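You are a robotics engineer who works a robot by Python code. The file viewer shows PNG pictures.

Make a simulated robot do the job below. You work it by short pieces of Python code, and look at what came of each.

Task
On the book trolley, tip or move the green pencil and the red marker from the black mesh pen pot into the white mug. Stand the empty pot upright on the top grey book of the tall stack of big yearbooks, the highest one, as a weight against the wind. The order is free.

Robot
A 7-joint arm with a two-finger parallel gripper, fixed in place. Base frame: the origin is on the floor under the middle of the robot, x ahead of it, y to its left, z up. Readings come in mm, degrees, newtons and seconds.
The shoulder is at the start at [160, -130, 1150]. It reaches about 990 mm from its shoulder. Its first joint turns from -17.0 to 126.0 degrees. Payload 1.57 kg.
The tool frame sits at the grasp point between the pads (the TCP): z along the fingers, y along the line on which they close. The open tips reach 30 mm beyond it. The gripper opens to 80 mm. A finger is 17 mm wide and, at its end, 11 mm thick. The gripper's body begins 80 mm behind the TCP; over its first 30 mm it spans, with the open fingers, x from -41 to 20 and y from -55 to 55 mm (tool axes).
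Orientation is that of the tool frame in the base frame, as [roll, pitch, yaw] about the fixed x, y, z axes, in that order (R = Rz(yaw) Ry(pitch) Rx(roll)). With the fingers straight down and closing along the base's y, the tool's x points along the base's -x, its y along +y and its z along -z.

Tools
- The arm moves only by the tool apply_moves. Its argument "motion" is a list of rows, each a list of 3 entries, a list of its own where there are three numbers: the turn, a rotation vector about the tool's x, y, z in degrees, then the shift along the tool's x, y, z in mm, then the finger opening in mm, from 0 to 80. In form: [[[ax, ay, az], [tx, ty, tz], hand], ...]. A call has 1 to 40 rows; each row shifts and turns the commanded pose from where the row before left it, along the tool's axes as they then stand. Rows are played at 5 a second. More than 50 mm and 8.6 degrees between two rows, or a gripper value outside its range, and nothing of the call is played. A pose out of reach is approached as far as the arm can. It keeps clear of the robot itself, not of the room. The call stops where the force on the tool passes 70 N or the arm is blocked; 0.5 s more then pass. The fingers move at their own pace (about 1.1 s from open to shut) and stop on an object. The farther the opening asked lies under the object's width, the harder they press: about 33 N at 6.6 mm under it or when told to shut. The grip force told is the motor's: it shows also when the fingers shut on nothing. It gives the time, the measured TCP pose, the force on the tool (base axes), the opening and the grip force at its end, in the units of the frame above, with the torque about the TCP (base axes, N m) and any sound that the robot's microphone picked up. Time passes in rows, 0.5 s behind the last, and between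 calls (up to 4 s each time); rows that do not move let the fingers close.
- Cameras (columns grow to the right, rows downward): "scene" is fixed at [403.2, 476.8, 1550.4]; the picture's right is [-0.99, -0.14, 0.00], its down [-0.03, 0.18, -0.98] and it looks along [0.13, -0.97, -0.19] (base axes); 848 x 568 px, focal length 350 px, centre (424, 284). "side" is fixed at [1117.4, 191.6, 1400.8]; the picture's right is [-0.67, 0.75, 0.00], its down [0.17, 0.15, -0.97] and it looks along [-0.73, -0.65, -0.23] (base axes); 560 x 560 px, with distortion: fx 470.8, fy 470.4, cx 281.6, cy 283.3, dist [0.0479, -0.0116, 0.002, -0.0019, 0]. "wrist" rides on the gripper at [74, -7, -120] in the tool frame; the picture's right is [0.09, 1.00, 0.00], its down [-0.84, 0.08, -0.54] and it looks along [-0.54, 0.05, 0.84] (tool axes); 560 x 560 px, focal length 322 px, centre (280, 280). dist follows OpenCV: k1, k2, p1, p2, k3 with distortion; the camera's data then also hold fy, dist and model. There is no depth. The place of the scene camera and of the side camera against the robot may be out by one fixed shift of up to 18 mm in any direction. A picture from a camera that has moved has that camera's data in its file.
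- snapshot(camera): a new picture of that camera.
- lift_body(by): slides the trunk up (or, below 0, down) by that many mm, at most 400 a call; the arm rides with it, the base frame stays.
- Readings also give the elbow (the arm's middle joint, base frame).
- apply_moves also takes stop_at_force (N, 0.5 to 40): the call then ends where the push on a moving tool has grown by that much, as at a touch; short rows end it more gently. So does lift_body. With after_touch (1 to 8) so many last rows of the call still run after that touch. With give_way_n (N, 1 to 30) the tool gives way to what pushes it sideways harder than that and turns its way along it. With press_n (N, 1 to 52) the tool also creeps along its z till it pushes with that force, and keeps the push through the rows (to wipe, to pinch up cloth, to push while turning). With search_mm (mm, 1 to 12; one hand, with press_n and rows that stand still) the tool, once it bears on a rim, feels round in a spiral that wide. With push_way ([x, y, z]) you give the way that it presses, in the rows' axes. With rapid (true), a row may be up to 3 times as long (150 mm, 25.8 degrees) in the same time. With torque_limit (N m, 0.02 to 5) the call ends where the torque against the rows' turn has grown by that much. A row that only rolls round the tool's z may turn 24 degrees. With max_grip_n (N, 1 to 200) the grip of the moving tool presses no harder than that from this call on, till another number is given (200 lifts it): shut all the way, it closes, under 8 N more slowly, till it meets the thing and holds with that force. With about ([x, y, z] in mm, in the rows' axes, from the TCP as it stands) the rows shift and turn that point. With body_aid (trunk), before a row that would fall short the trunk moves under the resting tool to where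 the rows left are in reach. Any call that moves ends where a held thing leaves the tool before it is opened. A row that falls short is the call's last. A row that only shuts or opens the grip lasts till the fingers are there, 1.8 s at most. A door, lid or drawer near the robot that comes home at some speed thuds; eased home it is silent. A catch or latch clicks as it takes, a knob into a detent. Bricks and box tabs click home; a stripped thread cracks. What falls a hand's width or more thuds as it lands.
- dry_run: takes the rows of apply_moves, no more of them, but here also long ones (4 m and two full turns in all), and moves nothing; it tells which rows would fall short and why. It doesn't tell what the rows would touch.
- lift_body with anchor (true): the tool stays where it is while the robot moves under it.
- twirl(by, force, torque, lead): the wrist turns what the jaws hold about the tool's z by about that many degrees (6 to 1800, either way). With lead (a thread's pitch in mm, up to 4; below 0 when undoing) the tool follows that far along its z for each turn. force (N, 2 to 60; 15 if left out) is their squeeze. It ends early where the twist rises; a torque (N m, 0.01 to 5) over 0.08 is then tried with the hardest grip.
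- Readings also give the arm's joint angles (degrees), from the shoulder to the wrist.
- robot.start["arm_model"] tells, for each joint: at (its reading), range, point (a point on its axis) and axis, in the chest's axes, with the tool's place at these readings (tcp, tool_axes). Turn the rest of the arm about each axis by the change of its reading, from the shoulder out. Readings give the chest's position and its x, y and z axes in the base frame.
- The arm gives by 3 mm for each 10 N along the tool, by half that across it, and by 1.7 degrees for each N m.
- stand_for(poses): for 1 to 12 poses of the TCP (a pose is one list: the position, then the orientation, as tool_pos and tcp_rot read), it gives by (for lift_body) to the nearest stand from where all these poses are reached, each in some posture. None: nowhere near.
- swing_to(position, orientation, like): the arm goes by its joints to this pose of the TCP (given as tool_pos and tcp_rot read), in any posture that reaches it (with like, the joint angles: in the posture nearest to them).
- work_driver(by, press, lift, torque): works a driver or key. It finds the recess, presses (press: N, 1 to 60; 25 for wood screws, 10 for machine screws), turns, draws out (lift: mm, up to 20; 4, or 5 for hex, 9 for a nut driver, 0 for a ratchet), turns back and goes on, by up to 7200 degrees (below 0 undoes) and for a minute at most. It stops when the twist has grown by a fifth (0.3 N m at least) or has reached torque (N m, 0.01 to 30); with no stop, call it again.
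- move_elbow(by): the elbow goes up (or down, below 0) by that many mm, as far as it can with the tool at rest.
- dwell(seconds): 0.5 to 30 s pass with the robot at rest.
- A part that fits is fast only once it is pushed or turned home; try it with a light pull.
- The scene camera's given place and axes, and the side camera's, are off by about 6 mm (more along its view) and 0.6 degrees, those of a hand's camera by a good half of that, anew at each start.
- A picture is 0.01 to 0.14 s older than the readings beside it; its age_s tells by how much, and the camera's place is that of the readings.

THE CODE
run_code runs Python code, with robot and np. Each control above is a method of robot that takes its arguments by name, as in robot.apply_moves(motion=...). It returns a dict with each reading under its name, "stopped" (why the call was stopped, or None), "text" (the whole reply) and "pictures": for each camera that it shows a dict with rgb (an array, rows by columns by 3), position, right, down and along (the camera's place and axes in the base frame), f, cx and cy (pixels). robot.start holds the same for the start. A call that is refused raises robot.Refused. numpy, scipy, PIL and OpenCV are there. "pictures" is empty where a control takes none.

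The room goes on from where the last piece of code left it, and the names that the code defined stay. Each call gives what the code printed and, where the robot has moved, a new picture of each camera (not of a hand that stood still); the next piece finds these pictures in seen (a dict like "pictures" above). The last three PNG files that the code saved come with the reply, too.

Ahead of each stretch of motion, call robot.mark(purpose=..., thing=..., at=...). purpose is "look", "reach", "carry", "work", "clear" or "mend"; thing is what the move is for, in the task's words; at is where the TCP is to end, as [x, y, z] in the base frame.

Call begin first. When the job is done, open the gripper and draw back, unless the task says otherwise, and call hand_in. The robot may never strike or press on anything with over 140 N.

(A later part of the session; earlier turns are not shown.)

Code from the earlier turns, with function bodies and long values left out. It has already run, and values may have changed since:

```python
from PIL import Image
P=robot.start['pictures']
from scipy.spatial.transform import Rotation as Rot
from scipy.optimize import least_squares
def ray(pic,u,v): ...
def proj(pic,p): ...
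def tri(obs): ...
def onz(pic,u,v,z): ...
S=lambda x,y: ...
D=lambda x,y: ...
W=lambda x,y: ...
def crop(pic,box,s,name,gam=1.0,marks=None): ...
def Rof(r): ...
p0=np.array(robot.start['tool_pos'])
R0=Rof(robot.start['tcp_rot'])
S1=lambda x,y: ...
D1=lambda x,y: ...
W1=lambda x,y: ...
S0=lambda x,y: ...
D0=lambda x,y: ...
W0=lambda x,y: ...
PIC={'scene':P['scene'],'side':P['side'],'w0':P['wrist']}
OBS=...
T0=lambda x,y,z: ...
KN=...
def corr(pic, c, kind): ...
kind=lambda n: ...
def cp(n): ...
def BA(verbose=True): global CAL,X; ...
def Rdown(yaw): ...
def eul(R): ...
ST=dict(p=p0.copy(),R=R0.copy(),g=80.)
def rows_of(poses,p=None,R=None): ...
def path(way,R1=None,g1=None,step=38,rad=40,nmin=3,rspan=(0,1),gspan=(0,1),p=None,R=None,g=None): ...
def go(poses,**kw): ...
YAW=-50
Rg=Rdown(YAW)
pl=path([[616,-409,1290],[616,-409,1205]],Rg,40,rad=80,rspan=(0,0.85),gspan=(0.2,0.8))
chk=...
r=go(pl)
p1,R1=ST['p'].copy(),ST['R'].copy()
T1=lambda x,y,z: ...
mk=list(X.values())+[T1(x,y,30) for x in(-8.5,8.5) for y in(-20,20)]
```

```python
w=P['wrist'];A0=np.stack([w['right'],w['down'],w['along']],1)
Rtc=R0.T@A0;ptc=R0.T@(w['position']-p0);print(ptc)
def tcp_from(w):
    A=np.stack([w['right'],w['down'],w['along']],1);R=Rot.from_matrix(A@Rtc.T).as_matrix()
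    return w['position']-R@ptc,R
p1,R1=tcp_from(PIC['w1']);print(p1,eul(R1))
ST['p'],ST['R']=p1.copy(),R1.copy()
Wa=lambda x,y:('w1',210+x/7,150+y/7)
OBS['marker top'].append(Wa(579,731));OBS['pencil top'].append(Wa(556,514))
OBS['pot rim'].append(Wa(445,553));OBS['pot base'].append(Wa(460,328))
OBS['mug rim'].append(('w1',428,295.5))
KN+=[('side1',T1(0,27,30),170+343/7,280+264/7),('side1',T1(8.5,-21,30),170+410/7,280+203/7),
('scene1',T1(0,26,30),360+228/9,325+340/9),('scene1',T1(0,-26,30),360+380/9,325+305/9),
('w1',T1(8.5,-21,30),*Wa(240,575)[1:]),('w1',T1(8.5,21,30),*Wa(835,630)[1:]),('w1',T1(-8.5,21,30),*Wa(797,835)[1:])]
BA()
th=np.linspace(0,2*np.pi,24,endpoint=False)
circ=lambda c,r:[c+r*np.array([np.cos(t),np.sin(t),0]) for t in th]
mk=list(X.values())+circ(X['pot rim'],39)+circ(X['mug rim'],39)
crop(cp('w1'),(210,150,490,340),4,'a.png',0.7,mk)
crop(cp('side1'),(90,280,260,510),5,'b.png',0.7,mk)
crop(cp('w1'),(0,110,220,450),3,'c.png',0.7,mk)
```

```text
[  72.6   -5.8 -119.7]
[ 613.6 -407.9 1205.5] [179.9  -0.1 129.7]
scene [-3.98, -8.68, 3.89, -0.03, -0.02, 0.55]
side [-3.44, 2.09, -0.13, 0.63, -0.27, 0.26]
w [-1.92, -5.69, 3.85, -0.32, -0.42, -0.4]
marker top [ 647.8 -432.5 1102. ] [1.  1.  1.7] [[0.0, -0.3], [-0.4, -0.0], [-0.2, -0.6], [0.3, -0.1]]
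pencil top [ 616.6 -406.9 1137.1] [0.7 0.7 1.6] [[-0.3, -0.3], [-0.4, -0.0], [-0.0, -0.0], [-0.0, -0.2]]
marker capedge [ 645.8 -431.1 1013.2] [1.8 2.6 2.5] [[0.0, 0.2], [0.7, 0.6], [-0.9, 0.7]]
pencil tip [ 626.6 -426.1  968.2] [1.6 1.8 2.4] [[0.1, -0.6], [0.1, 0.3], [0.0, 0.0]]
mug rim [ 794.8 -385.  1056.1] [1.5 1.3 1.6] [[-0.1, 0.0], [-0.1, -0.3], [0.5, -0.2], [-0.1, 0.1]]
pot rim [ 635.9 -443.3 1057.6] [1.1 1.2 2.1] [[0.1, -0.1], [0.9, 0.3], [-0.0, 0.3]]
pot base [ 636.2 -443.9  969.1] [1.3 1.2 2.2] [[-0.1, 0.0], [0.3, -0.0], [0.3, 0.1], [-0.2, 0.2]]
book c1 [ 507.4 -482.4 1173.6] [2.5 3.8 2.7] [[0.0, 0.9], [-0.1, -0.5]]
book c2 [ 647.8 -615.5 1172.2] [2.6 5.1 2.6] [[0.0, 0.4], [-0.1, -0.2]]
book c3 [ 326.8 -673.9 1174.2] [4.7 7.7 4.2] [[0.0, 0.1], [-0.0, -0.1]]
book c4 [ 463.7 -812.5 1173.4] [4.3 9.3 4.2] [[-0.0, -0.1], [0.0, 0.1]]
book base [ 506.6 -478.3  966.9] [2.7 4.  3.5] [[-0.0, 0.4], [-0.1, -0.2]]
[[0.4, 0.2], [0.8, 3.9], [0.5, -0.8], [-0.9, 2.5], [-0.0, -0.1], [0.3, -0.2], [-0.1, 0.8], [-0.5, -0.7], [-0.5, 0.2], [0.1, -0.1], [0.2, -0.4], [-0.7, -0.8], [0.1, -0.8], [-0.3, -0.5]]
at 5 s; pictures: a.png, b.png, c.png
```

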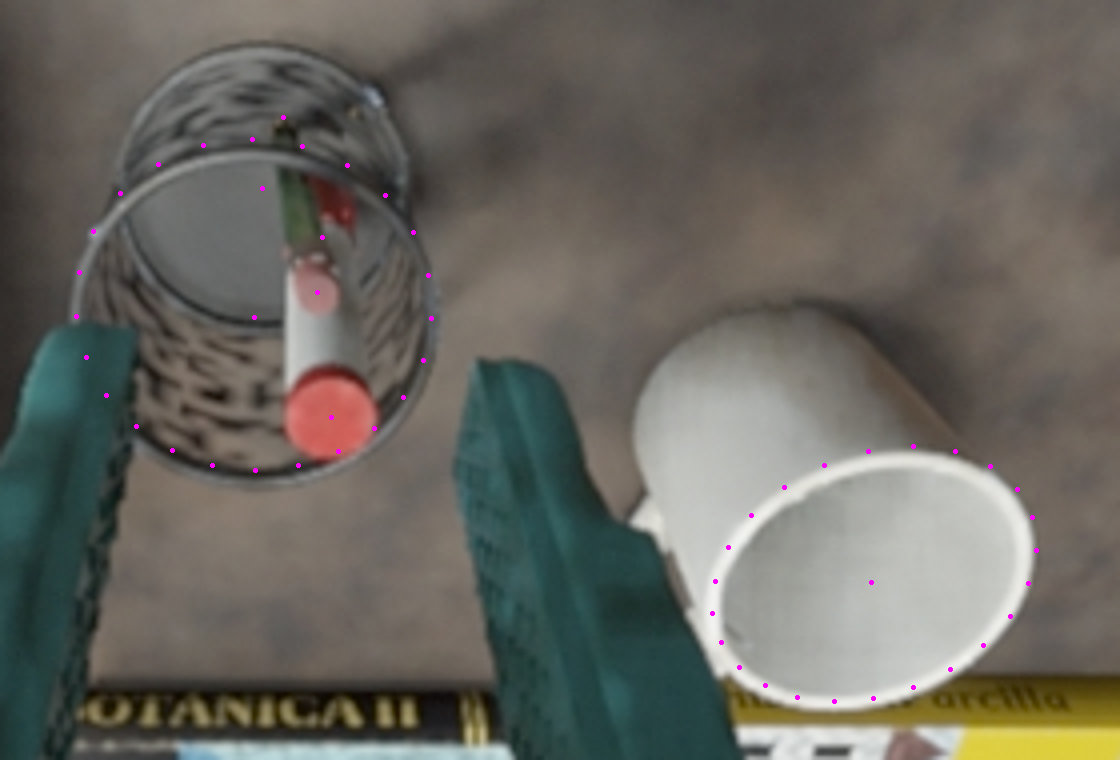

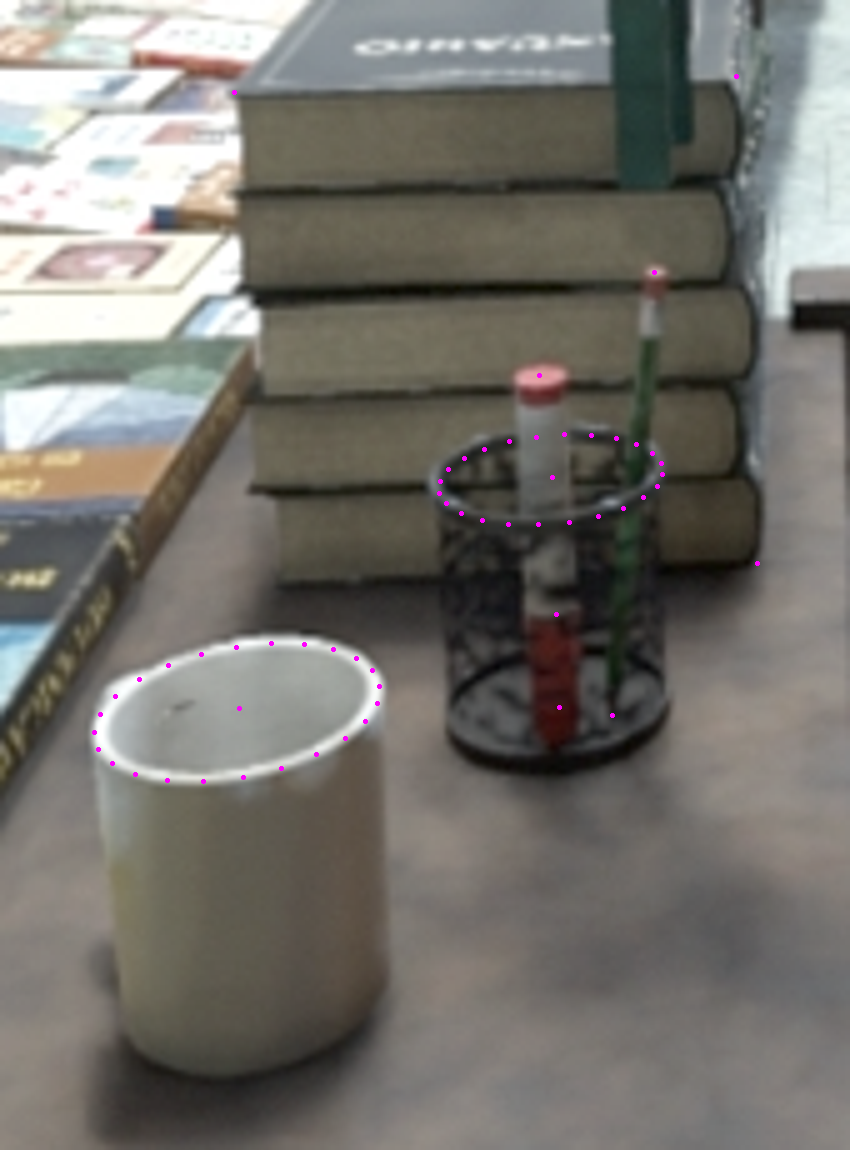

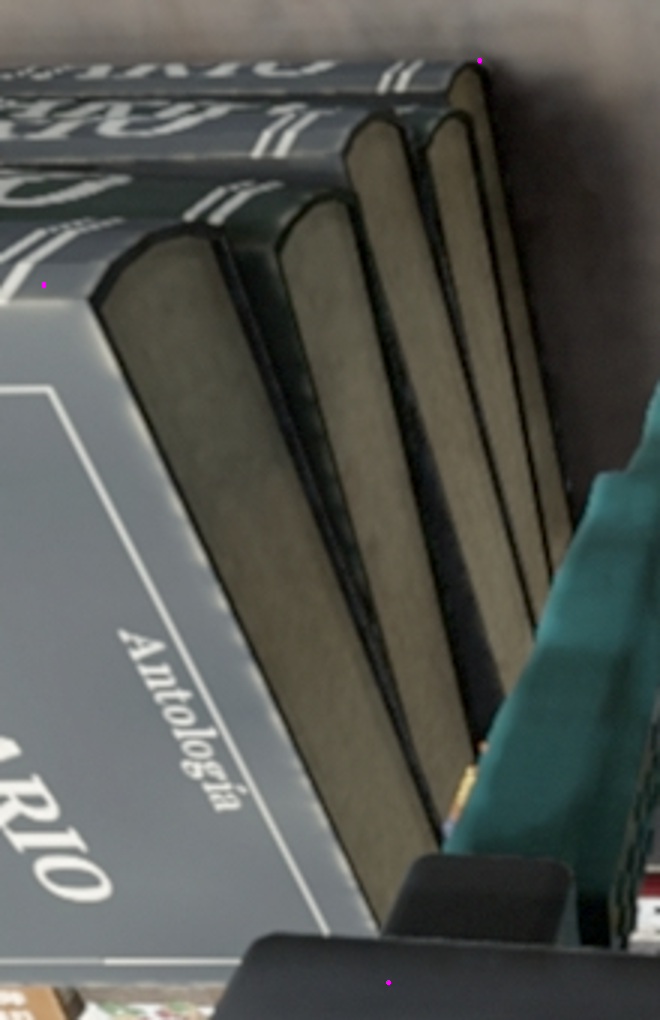

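```python
s=robot.snapshot(camera='wrist');print(s['text'])
ST['p']=np.array([615.3,-408.6,1205.]);ST['R']=Rdown(-50.2)
tgt=np.array([618.5,-410,1114.])
robot.mark(purpose='reach',thing='green pencil',at=tgt.tolist())
pl=path([tgt],Rg,24,step=25,gspan=(0,0.8))
pl+=[(tgt,Rg,24),(tgt,Rg,0)]
r=go(pl,max_grip_n=15)
```

```text
taken
time_s: 7.3
tool_pos: [618.5, -411.3, 1114.4]
tcp_rot: [-179.9, 0.1, 130.1]
contact_force: [-0.6, 0.2, 0.8]
mean force: [-0.03, -0.1, 0.15]
moment: [-0.02, -0.02, -0.02]
gripper_width: 7.3
grip_force: 17.8
joint angles: [30.9, 26.3, -0.9, 95.4, 0.4, 58.3, 18.0]
elbow: [342.0, -239.1, 1494.2]
joints allow a turn about the tool's z of: [190.0, -240.0]
trunk travel left (down, up): [-725.0, 65.0]
chest position: [161.1, -0.5, 1148.5]
chest axes: [[1.0, 0.0, -0.0005], [0.0, 1.0, 0.0002], [0.0005, -0.0002, 1.0]]
aim [ 618.5 -410.  1114. ] [180.   0. 130.]
at 7 s; pictures: scene, wrist, side
```

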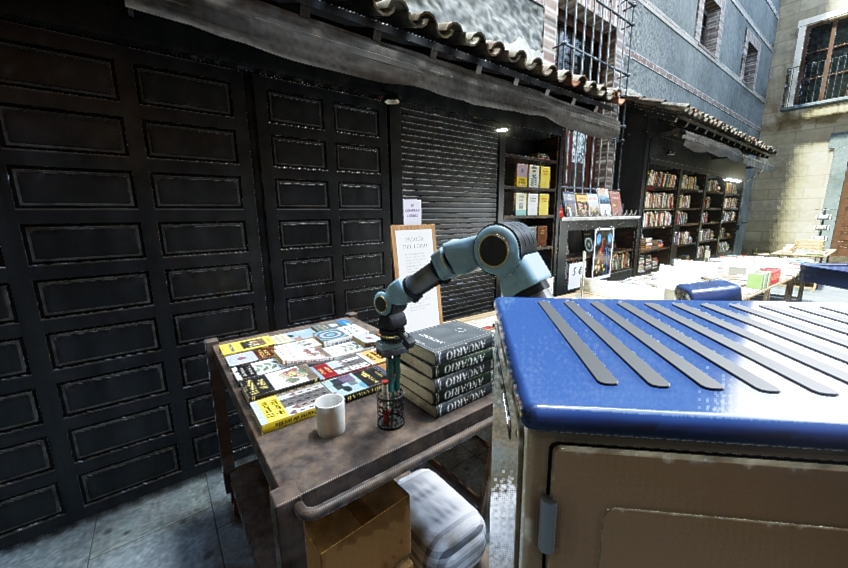

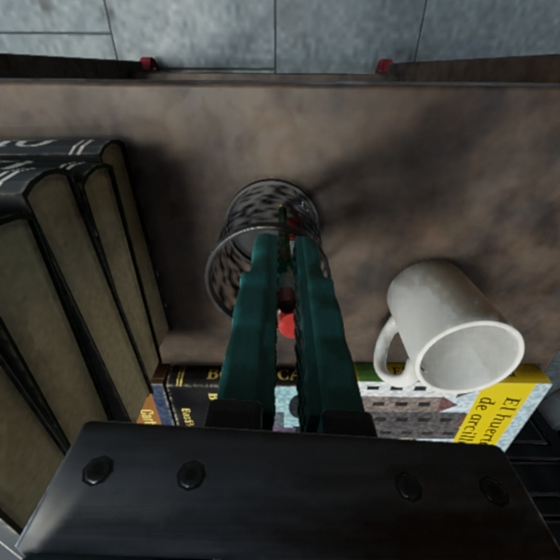

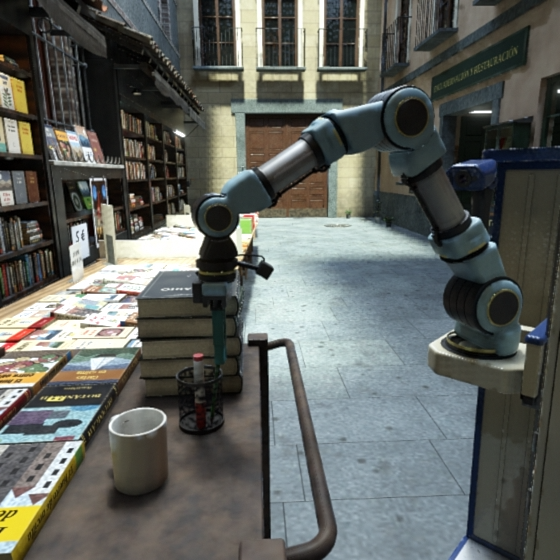

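```python
PIC['w2']=seen['wrist'];PIC['scene2']=seen['scene'];PIC['side2']=seen['side']
ptc=np.array([73.6,-6.7,-119.9])
p2,R2=tcp_from(PIC['w2']);print(p2,eul(R2))
T2=lambda x,y,z:p2+R2@np.array([x,y,z])
mk=list(X.values())+circ(X['pot rim'],39)+circ(X['mug rim'],39)+[T2(x,y,30) for x in(-8.5,8.5) for y in(-4,4)]
crop(cp('w2'),(195,165,345,350),5,'a.png',0.6,mk)
crop(cp('side2'),(170,300,260,440),7,'b.png',0.6,mk)
crop(cp('w2'),(360,245,540,405),5,'c.png',0.9,mk)
```

```text
[ 618.6 -411.9 1115.7] [180.    0.3 130.1]
at 7 s; pictures: a.png, b.png, c.png
```

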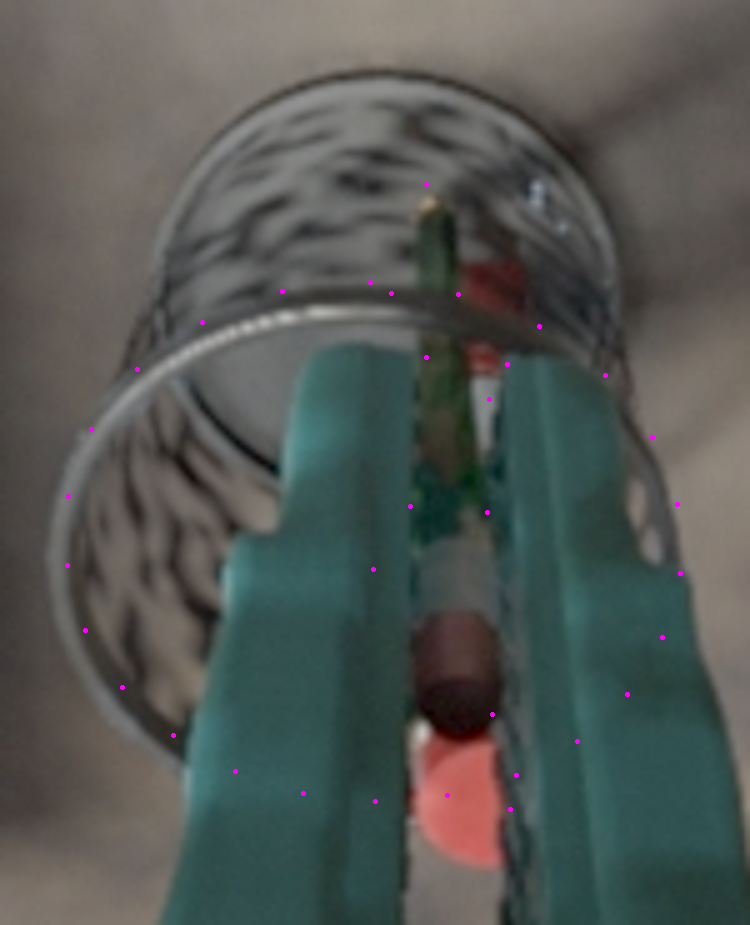

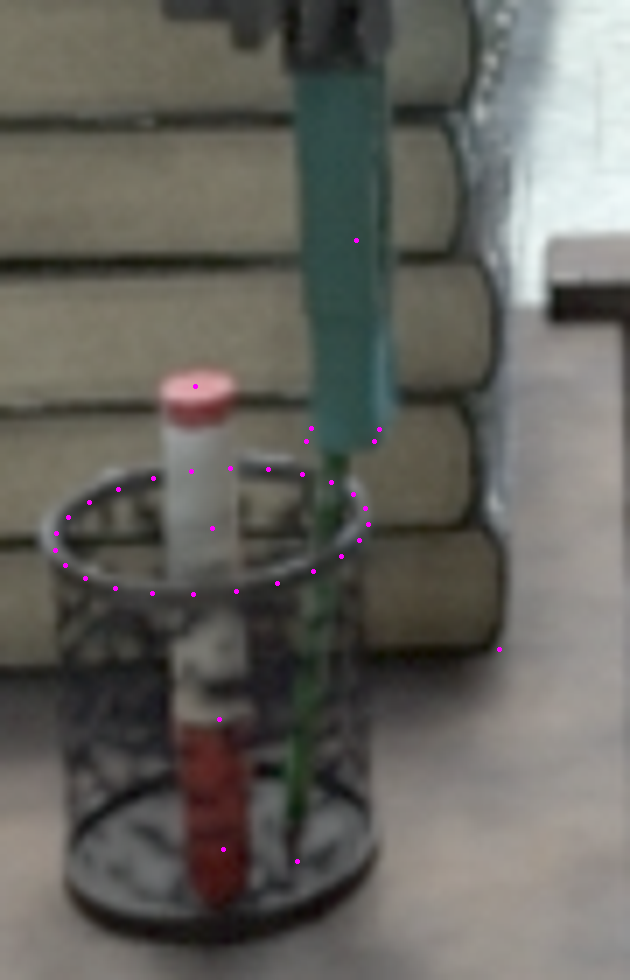

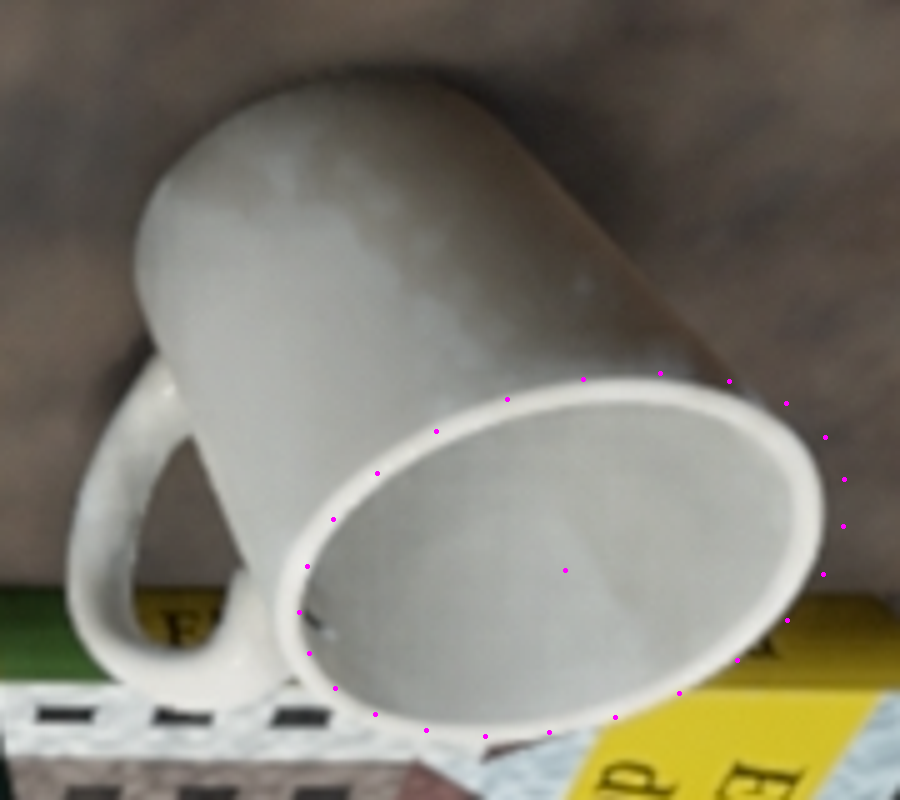

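```python
def L(n,x0,y0,s,pp): return [(n,x0+x/s,y0+y/s) for x,y in pp]
RIM={'pot':L('w1',210,150,7,[(445,272),(130,545),(760,540),(450,843),(215,360),(690,400),(300,805),(690,735)])+L('w2',195,165,5,[(340,312),(60,560),(180,358),(560,365),(120,710),(670,540)])+L('side',165,325,9,[(108,468),(300,532),(512,440),(390,372),(190,392),(425,503),(140,503)])+L('scene',365,368,14,[(165,375),(320,450),(540,345),(430,428),(420,270)])+L('w0',0,190,11,[(100,305),(300,360),(525,600),(370,765)]),
'mug':L('w2',360,245,5,[(290,600),(620,390),(808,510),(480,735),(420,445),(720,660),(750,420),(340,700)])+L('w1',210,150,4,[(712,610),(905,458),(1028,550),(835,703),(780,500),(960,670)])+L('side1',90,280,5,[(97,738),(270,640),(381,688),(200,780),(160,668),(320,755)])+L('w0',0,170,5,[(300,685),(370,642),(507,750),(435,797)])}
def fitrim(obs,c):
    def f(x): return [np.linalg.norm(onz(cp(n),u,v,x[2])[:2]-x[:2])-x[3] for n,u,v in obs]
    s=least_squares(f,np.r_[c,39],loss='soft_l1');print(s.x,np.round(s.fun,1));return s.x
pot=fitrim(RIM['pot'],X['pot rim']);mug=fitrim(RIM['mug'],X['mug rim'])
print('tip',tri([(cp('side2'),170+293/7,300+868/7),(cp('w2'),195+428/5,165+195/5),(cp('scene2'),365+388/14,368+810/14)]))
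# mug foot
for z in (960,964,968): print(z,[np.linalg.norm(onz(cp(n),u,v,z)[:2]-mug[:2]).round(1) for n,u,v in L('side1',90,280,5,[(230,1075),(160,1060),(340,1035)])+L('w2',360,245,5,[(380,68),(200,145)])])
for z in (960,964,968): print(z,[np.linalg.norm(onz(cp(n),u,v,z)[:2]-pot[:2]).round(1) for n,u,v in L('side2',170,300,7,[(220,938),(110,920),(330,905)])+L('w2',195,165,5,[(380,70),(250,105),(540,125)])])
```

```text
[ 637.2 -444.9 1059.3   38.8] [-0.5  0.3  0.8  0.3 -0.3 -1.2 -0.3  0.2 -0.7  0.4 -0.  -0.1  0.4 -0.8
 -0.5  0.9  1.   0.   1.2 -0.8 -1.2 -0.6  3.1  0.9  0.1 -3.7 -0.3 -1.9
  2.2  0.7]
[ 795.5 -386.8 1055.9   38.3] [ 1.1 -0.7 -2.9 -1.2  0.5 -1.6 -1.9  0.1 -0.4 -0.7  0.2 -0.4 -1.   2.3
 -1.3  2.8  2.7  0.4 -0.1  3.   0.4 -1.2  1.1  3.2]
tip (array([ 627.7, -427.2,  966.1]), [0.5, 1.0, 0.8])
960 [np.float64(30.7), np.float64(30.7), np.float64(32.1), np.float64(35.0), np.float64(33.7)]
964 [np.float64(36.3), np.float64(34.0), np.float64(36.2), np.float64(37.2), np.float64(36.4)]
968 [np.float64(42.0), np.float64(37.9), np.float64(40.8), np.float64(39.5), np.float64(39.3)]
960 [np.float64(27.6), np.float64(30.4), np.float64(32.5), np.float64(37.4), np.float64(39.4), np.float64(37.7)]
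964 [np.float64(34.6), np.float64(33.9), np.float64(36.6), np.float64(38.5), np.float64(40.1), np.float64(38.5)]
968 [np.float64(41.6), np.float64(38.4), np.float64(41.5), np.float64(39.6), np.float64(40.8), np.float64(39.4)]
at 7 s; pictures: none, as the robot has not moved
```

```python
ST['p']=np.array([618.5,-410.8,1114.5]);ST['R']=Rg
end=np.array([778.5,-356.5,1133.])
robot.mark(purpose='carry',thing='green pencil',at=[778.5,-356.5,1119])
pl=path([[618.5,-410.5,1280],[end[0],end[1],1280],end],step=32,rad=[40,55])
r=go(pl)
if not r['stopped']:
    ST['p']=end.copy();ST['R']=Rg
    r=go([(end-[0,0,4*i],Rg,0) for i in range(1,7)],stop_at_force=2)
```

```text
time_s: 10.9
tool_pos: [779.4, -355.3, 1131.1]
tcp_rot: [-179.9, 0.1, 130.1]
contact_force: [0.7, -0.6, 0.2]
moment: [-0.03, 0.01, -0.03]
gripper_width: 7.2
grip_force: 17.9
joint angles: [20.3, 43.2, 0.6, 62.8, -0.5, 74.1, 30.2]
elbow: [444.3, -233.9, 1416.2]
joints allow a turn about the tool's z of: [160.0, -220.0]
trunk travel left (down, up): [-725.0, 65.0]
chest position: [161.3, -0.4, 1148.5]
chest axes: [[1.0, 0.0, -0.0006], [0.0, 1.0, 0.0001], [0.0006, -0.0001, 1.0]]
aim [ 778.5 -356.5 1133. ] [180.   0. 130.]
time_s: 12.6
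tool_pos: [779.7, -355.8, 1116.7]
tcp_rot: [-179.9, 0.1, 130.1]
contact_force: [0.1, -0.1, 0.3]
moment: [-0.02, 0.06, -0.01]
gripper_width: 7.2
grip_force: 17.8
joint angles: [20.5, 43.7, 0.6, 64.2, -0.5, 72.1, 30.0]
elbow: [447.6, -234.3, 1414.7]
joints allow a turn about the tool's z of: [160.0, -230.0]
trunk travel left (down, up): [-725.0, 65.0]
chest position: [161.2, -0.4, 1148.5]
chest axes: [[1.0, 0.0, -0.0006], [0.0, 1.0, 0.0001], [0.0006, -0.0001, 1.0]]
stopped in row 6: the force on the tool changed by as much as was asked; the commanded pose now lies on the row's line, as far along as the tool got
aim [ 778.5 -356.5 1109. ] [180.   0. 130.]
at 13 s; pictures: scene, wrist, side
```

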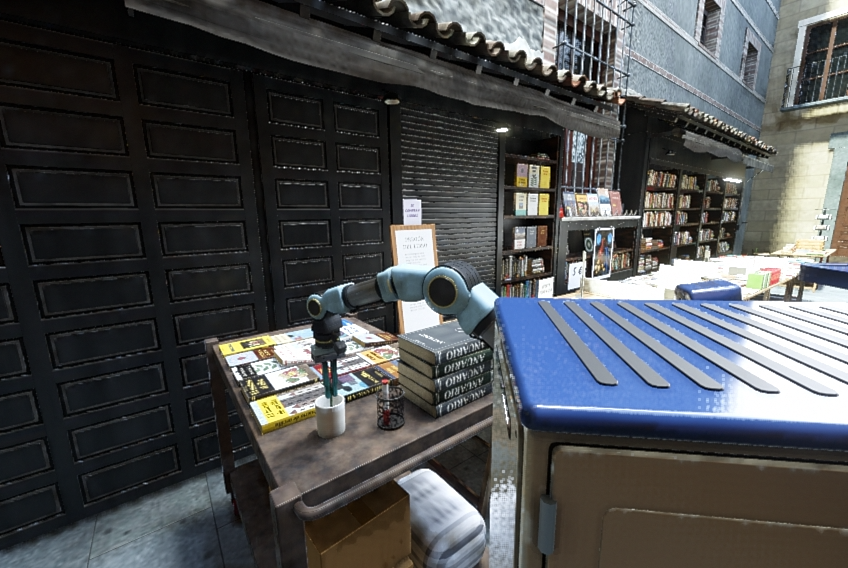

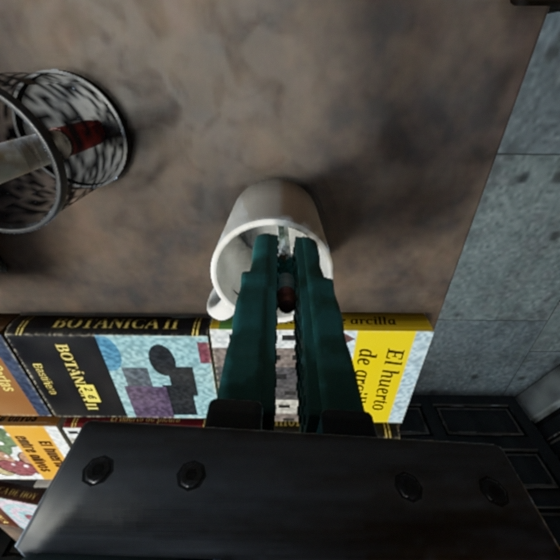

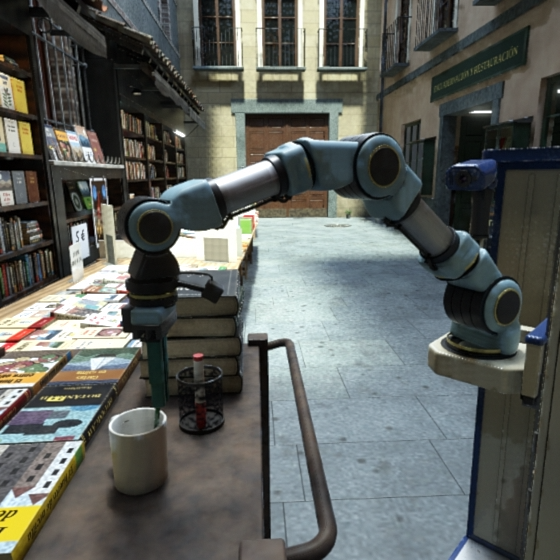

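```python
PIC['w3']=seen['wrist'];PIC['side3']=seen['side']
p3,R3=tcp_from(PIC['w3']);print(p3,eul(R3))
print(proj(cp('w3'),X['marker capedge']))
ST['p']=np.array([779.,-356.2,1116.7]);ST['R']=Rg
a=ST['p'].copy()
robot.mark(purpose='clear',thing='green pencil',at=[779,-356,1190])
pre=[(a,Rg,14),(a,Rg,28),(a,Rg,40)]
ST['g']=40
tgt=np.array([648.5,-433,1150.])
pl=path([[779,-356.2,1205],[tgt[0],tgt[1],1205],tgt],step=32,rad=[25,40])
k=next(i for i,q in enumerate(pl) if q[0][2]>1190)+1
r=go(pre+pl[:k]) if False else None
robot.mark(purpose='reach',thing='red marker',at=tgt.tolist()) if False else None
print([np.round(q[0]).tolist() for q in pl])
```

```text
[ 779.1 -356.4 1117.9] [180.    0.2 130.1]
[[ 53.6 134.5]]
[[779.0, -356.0, 1127.0], [779.0, -356.0, 1147.0], [779.0, -356.0, 1177.0], [769.0, -362.0, 1202.0], [743.0, -377.0, 1205.0], [718.0, -392.0, 1205.0], [692.0, -408.0, 1205.0], [666.0, -423.0, 1202.0], [650.0, -432.0, 1180.0], [648.0, -433.0, 1160.0], [648.0, -433.0, 1150.0]]
at 13 s; pictures: none, as the robot has not moved
```

```python
robot.mark(purpose='clear',thing='green pencil',at=[779,-356,1185])
up=np.array([779,-356.2,1185.])
r=go(pre+path([up],step=32))
ST['p']=up.copy();ST['R']=Rg
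robot.mark(purpose='reach',thing='red marker',at=tgt.tolist())
r=go(path([[tgt[0],tgt[1],1190],tgt],step=32,rad=36))
```

```text
time_s: 15.1
tool_pos: [779.6, -356.5, 1184.4]
tcp_rot: [-179.9, 0.0, 130.1]
contact_force: [0.4, -1.4, -0.2]
moment: [-0.01, 0.0, 0.02]
gripper_width: 40.0
grip_force: 0.1
joint angles: [20.3, 42.3, 0.5, 55.9, -0.4, 81.9, 30.0]
elbow: [440.4, -235.9, 1422.3]
joints allow a turn about the tool's z of: [160.0, -220.0]
trunk travel left (down, up): [-725.0, 65.0]
chest position: [161.2, -0.4, 1148.5]
chest axes: [[1.0, 0.0, -0.0006], [0.0, 1.0, 0.0001], [0.0006, -0.0001, 1.0]]
aim [ 779.  -356.2 1185. ] [180.   0. 130.]
time_s: 17.1
tool_pos: [648.3, -434.9, 1149.6]
tcp_rot: [-179.9, 0.0, 130.1]
contact_force: [0.5, -0.5, -0.1]
moment: [0.05, 0.02, -0.03]
gripper_width: 40.0
grip_force: 0.0
joint angles: [31.3, 29.3, -0.9, 84.2, 0.4, 66.6, 17.7]
elbow: [356.8, -252.2, 1483.5]
joints allow a turn about the tool's z of: [200.0, -230.0]
trunk travel left (down, up): [-725.0, 65.0]
chest position: [161.1, -0.5, 1148.5]
chest axes: [[1.0, -0.0001, -0.0005], [0.0001, 1.0, 0.0002], [0.0005, -0.0002, 1.0]]
aim [ 648.5 -433.  1150. ] [180.   0. 130.]
at 17 s; pictures: scene, wrist, side
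```

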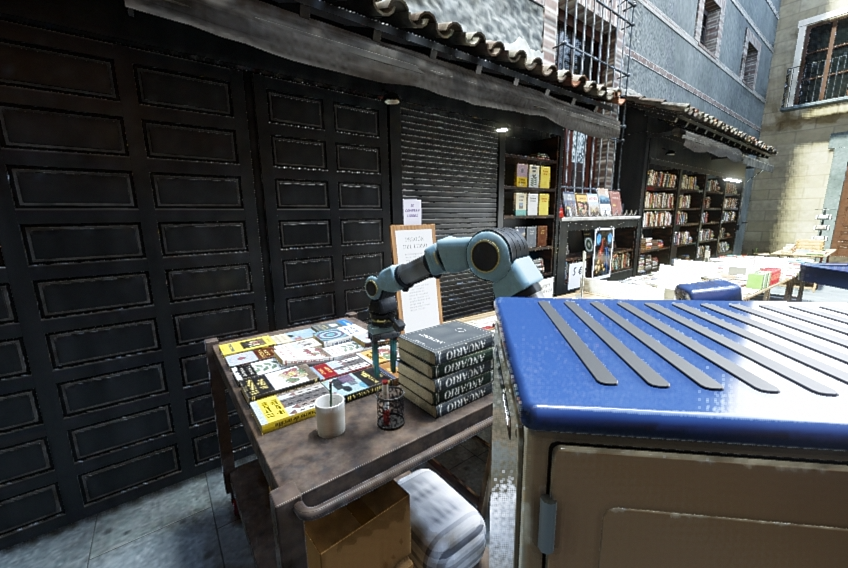

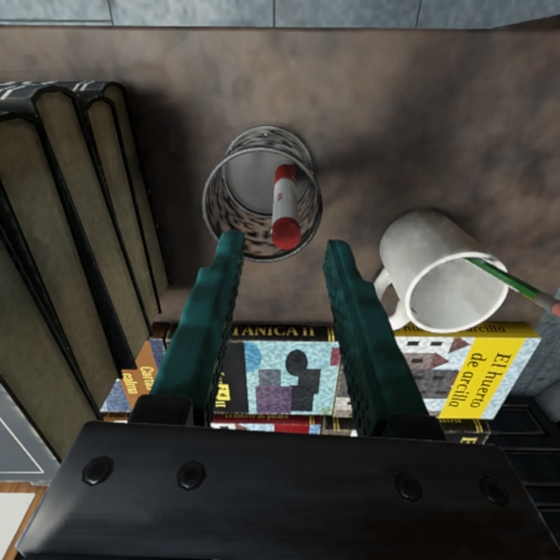

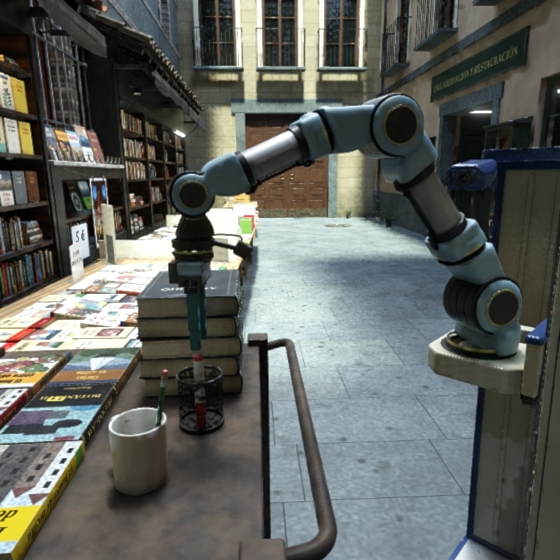

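```python
PIC['w4']=seen['wrist'];PIC['scene4']=seen['scene'];PIC['side4']=seen['side']
p4,R4=tcp_from(PIC['w4']);print(p4,eul(R4))
mk=[X['marker top'],X['marker capedge']]+circ(pot[:3],pot[3])+circ(mug[:3],mug[3])
crop(cp('w4'),(190,115,560,345),3,'a.png',0.7,mk)
crop(cp('side4'),(100,320,240,500),6,'b.png',0.7,mk)
crop(cp('scene4'),(305,365,415,445),9,'c.png',0.7,mk)
```

```text
[ 648.6 -433.1 1151.8] [-180.     0.   130.1]
at 17 s; pictures: a.png, b.png, c.png
```

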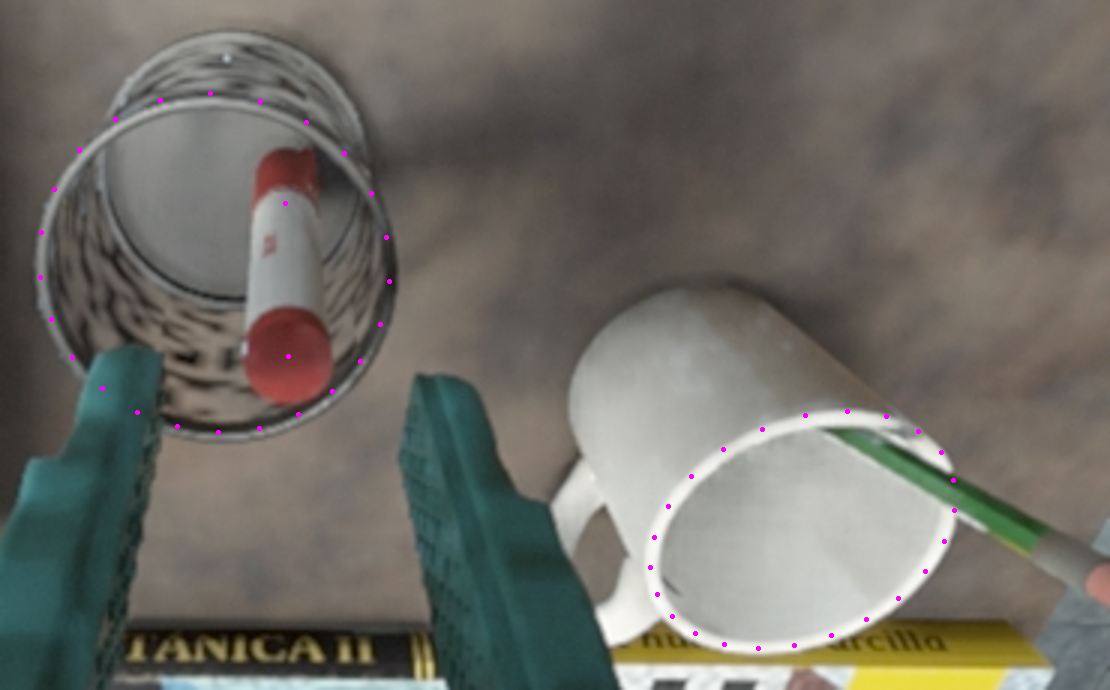

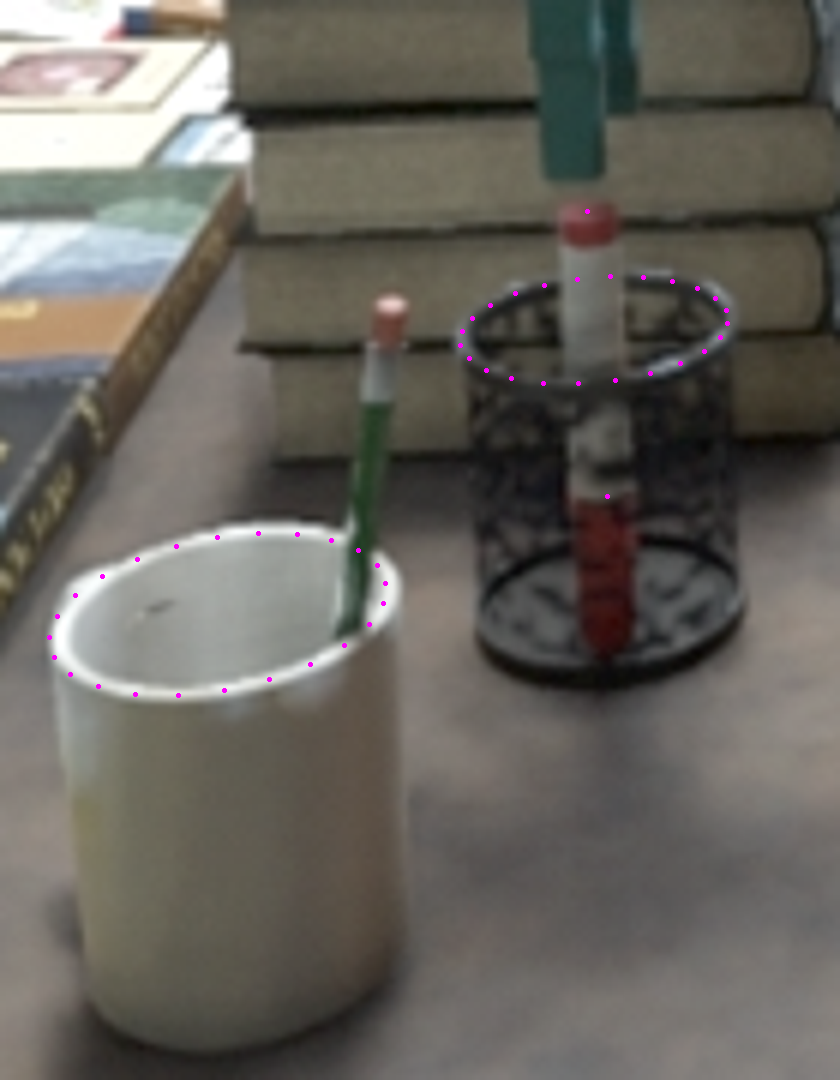

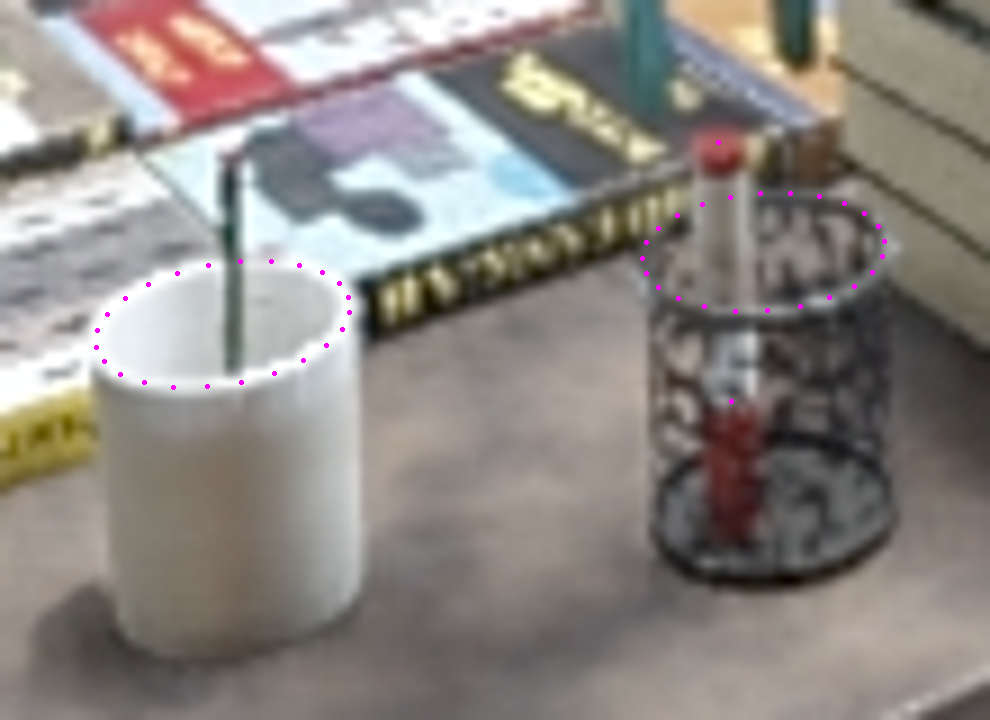

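```python
print('pencil top',tri([(cp('side4'),100+391/6,320+304/6),(cp('scene4'),305+230/9,365+150/9),(cp('w4'),190+1112/3,115+588/3)]))
ST['p']=tgt.copy();ST['R']=Rg
g=np.array([648.3,-432.8,1098.])
robot.mark(purpose='reach',thing='red marker',at=g.tolist())
r=go(path([g],g1=32,step=25)+[(g,Rg,32),(g,Rg,0)],max_grip_n=15)
```

```text
pencil top (array([ 770. , -349.4, 1133.7]), [2.6, 3.1, 2.6])
time_s: 20.3
tool_pos: [649.4, -432.5, 1097.0]
tcp_rot: [180.0, -0.3, 130.2]
contact_force: [0.6, -0.3, -1.3]
mean force: [-0.04, 0.21, 0.04]
moment: [0.02, 0.05, -0.02]
gripper_width: 15.9
grip_force: 12.4
joint angles: [31.2, 32.1, -0.8, 88.3, 0.6, 59.7, 17.7]
elbow: [372.5, -260.8, 1470.1]
joints allow a turn about the tool's z of: [200.0, -230.0]
trunk travel left (down, up): [-725.0, 65.0]
chest position: [161.1, -0.5, 1148.5]
chest axes: [[1.0, 0.0, -0.0005], [0.0, 1.0, 0.0002], [0.0005, -0.0002, 1.0]]
aim [ 648.3 -432.8 1098. ] [180.   0. 130.]
at 20 s; pictures: scene, wrist, side
```

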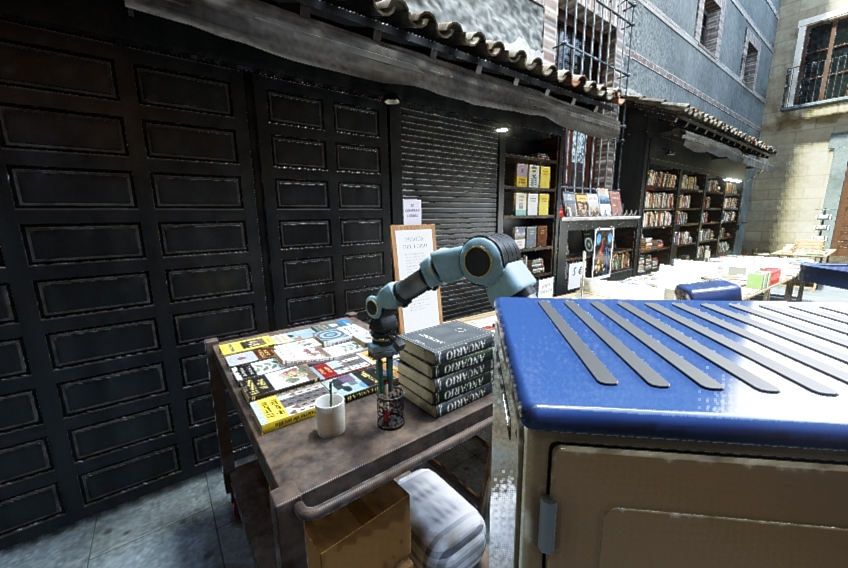

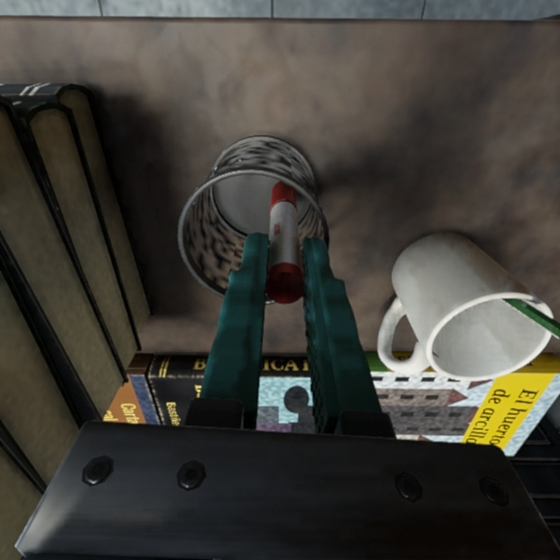

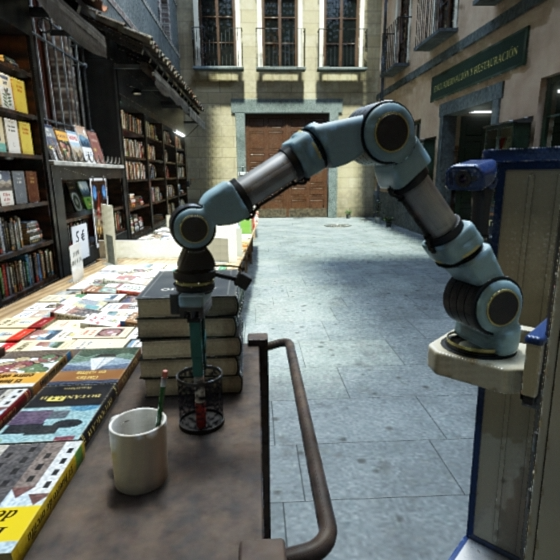

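```python
PIC['w5']=seen['wrist']
ST['p']=g.copy();ST['R']=Rg
end=np.array([800,-394.5,1112.])
robot.mark(purpose='carry',thing='red marker',at=[800,-394.5,1100])
r=go(path([[g[0],g[1],1232],[end[0],end[1],1232],end],step=32,rad=[36,40]))
if not r['stopped']:
    ST['p']=end.copy();ST['R']=Rg
    r=go([(end-[0,0,3.5*i],Rg,0) for i in range(1,7)],stop_at_force=2)
```

```text
time_s: 22.6
tool_pos: [749.1, -408.6, 1230.6]
tcp_rot: [180.0, -0.1, 130.2]
contact_force: [0.2, 0.2, -0.5]
moment: [-0.02, 0.01, 0.01]
gripper_width: 0.6
grip_force: 0.1
joint angles: [25.3, 41.0, -0.1, 50.8, 0.1, 88.5, 24.4]
elbow: [424.7, -254.8, 1426.1]
joints allow a turn about the tool's z of: [160.0, -210.0]
trunk travel left (down, up): [-725.0, 65.0]
chest position: [161.4, -0.3, 1148.4]
chest axes: [[1.0, 0.0005, -0.0008], [-0.0005, 1.0, 0.0001], [0.0008, -0.0001, 1.0]]
stopped in row 10: the held thing left the tool; the commanded pose is now the measured one
aim [ 800.  -394.5 1112. ] [180.   0. 130.]
at 23 s; pictures: scene, wrist, side
```

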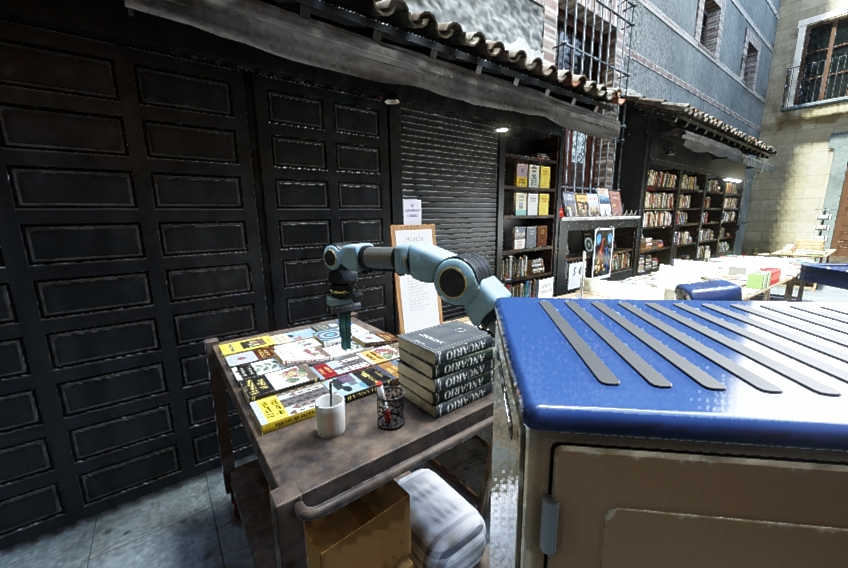

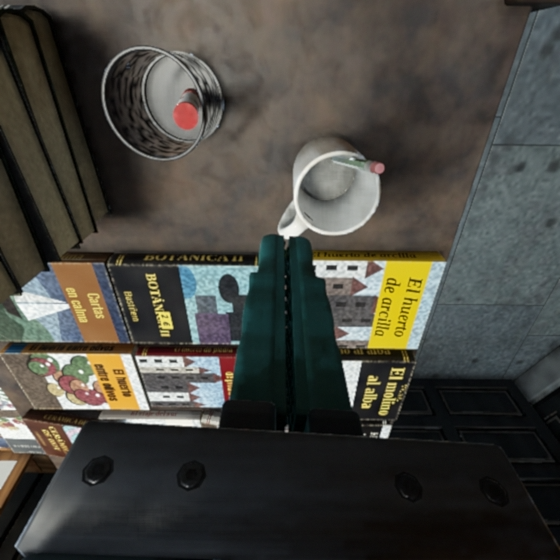

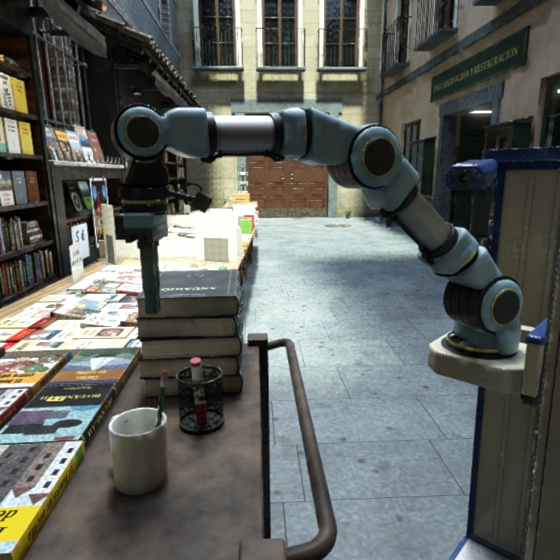

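```python
PIC['w6']=seen['wrist'];PIC['scene6']=seen['scene'];PIC['side6']=seen['side']
p5,R5=tcp_from(PIC['w5']);print(p5,eul(R5))
T5=lambda x,y,z:p5+R5@np.array([x,y,z])
mk=[X['marker top'],X['marker capedge']]+circ(pot[:3],pot[3])
crop(cp('w5'),(220,160,350,330),6,'a.png',0.6,mk+[T5(x,y,z) for x in(-8.5,8.5) for y in(-8,8) for z in(30,0)])
crop(cp('w6'),(90,35,240,170),6,'b.png',0.7,mk)
i1=Image.fromarray(seen['side']['rgb']).crop((165,340,235,445)).resize((630,945),Image.BICUBIC)
i2=Image.fromarray(seen['scene']['rgb']).crop((365,368,415,438)).resize((700,980),Image.BICUBIC)
im=Image.new('RGB',(1330,980));im.paste(i1,(0,0));im.paste(i2,(630,0));im.point(lambda v:255*(v/255)**0.65).save('c.png')
```

```text
[ 649.9 -432.9 1099.2] [179.9  -0.  130.1]
at 23 s; pictures: a.png, b.png, c.png
```

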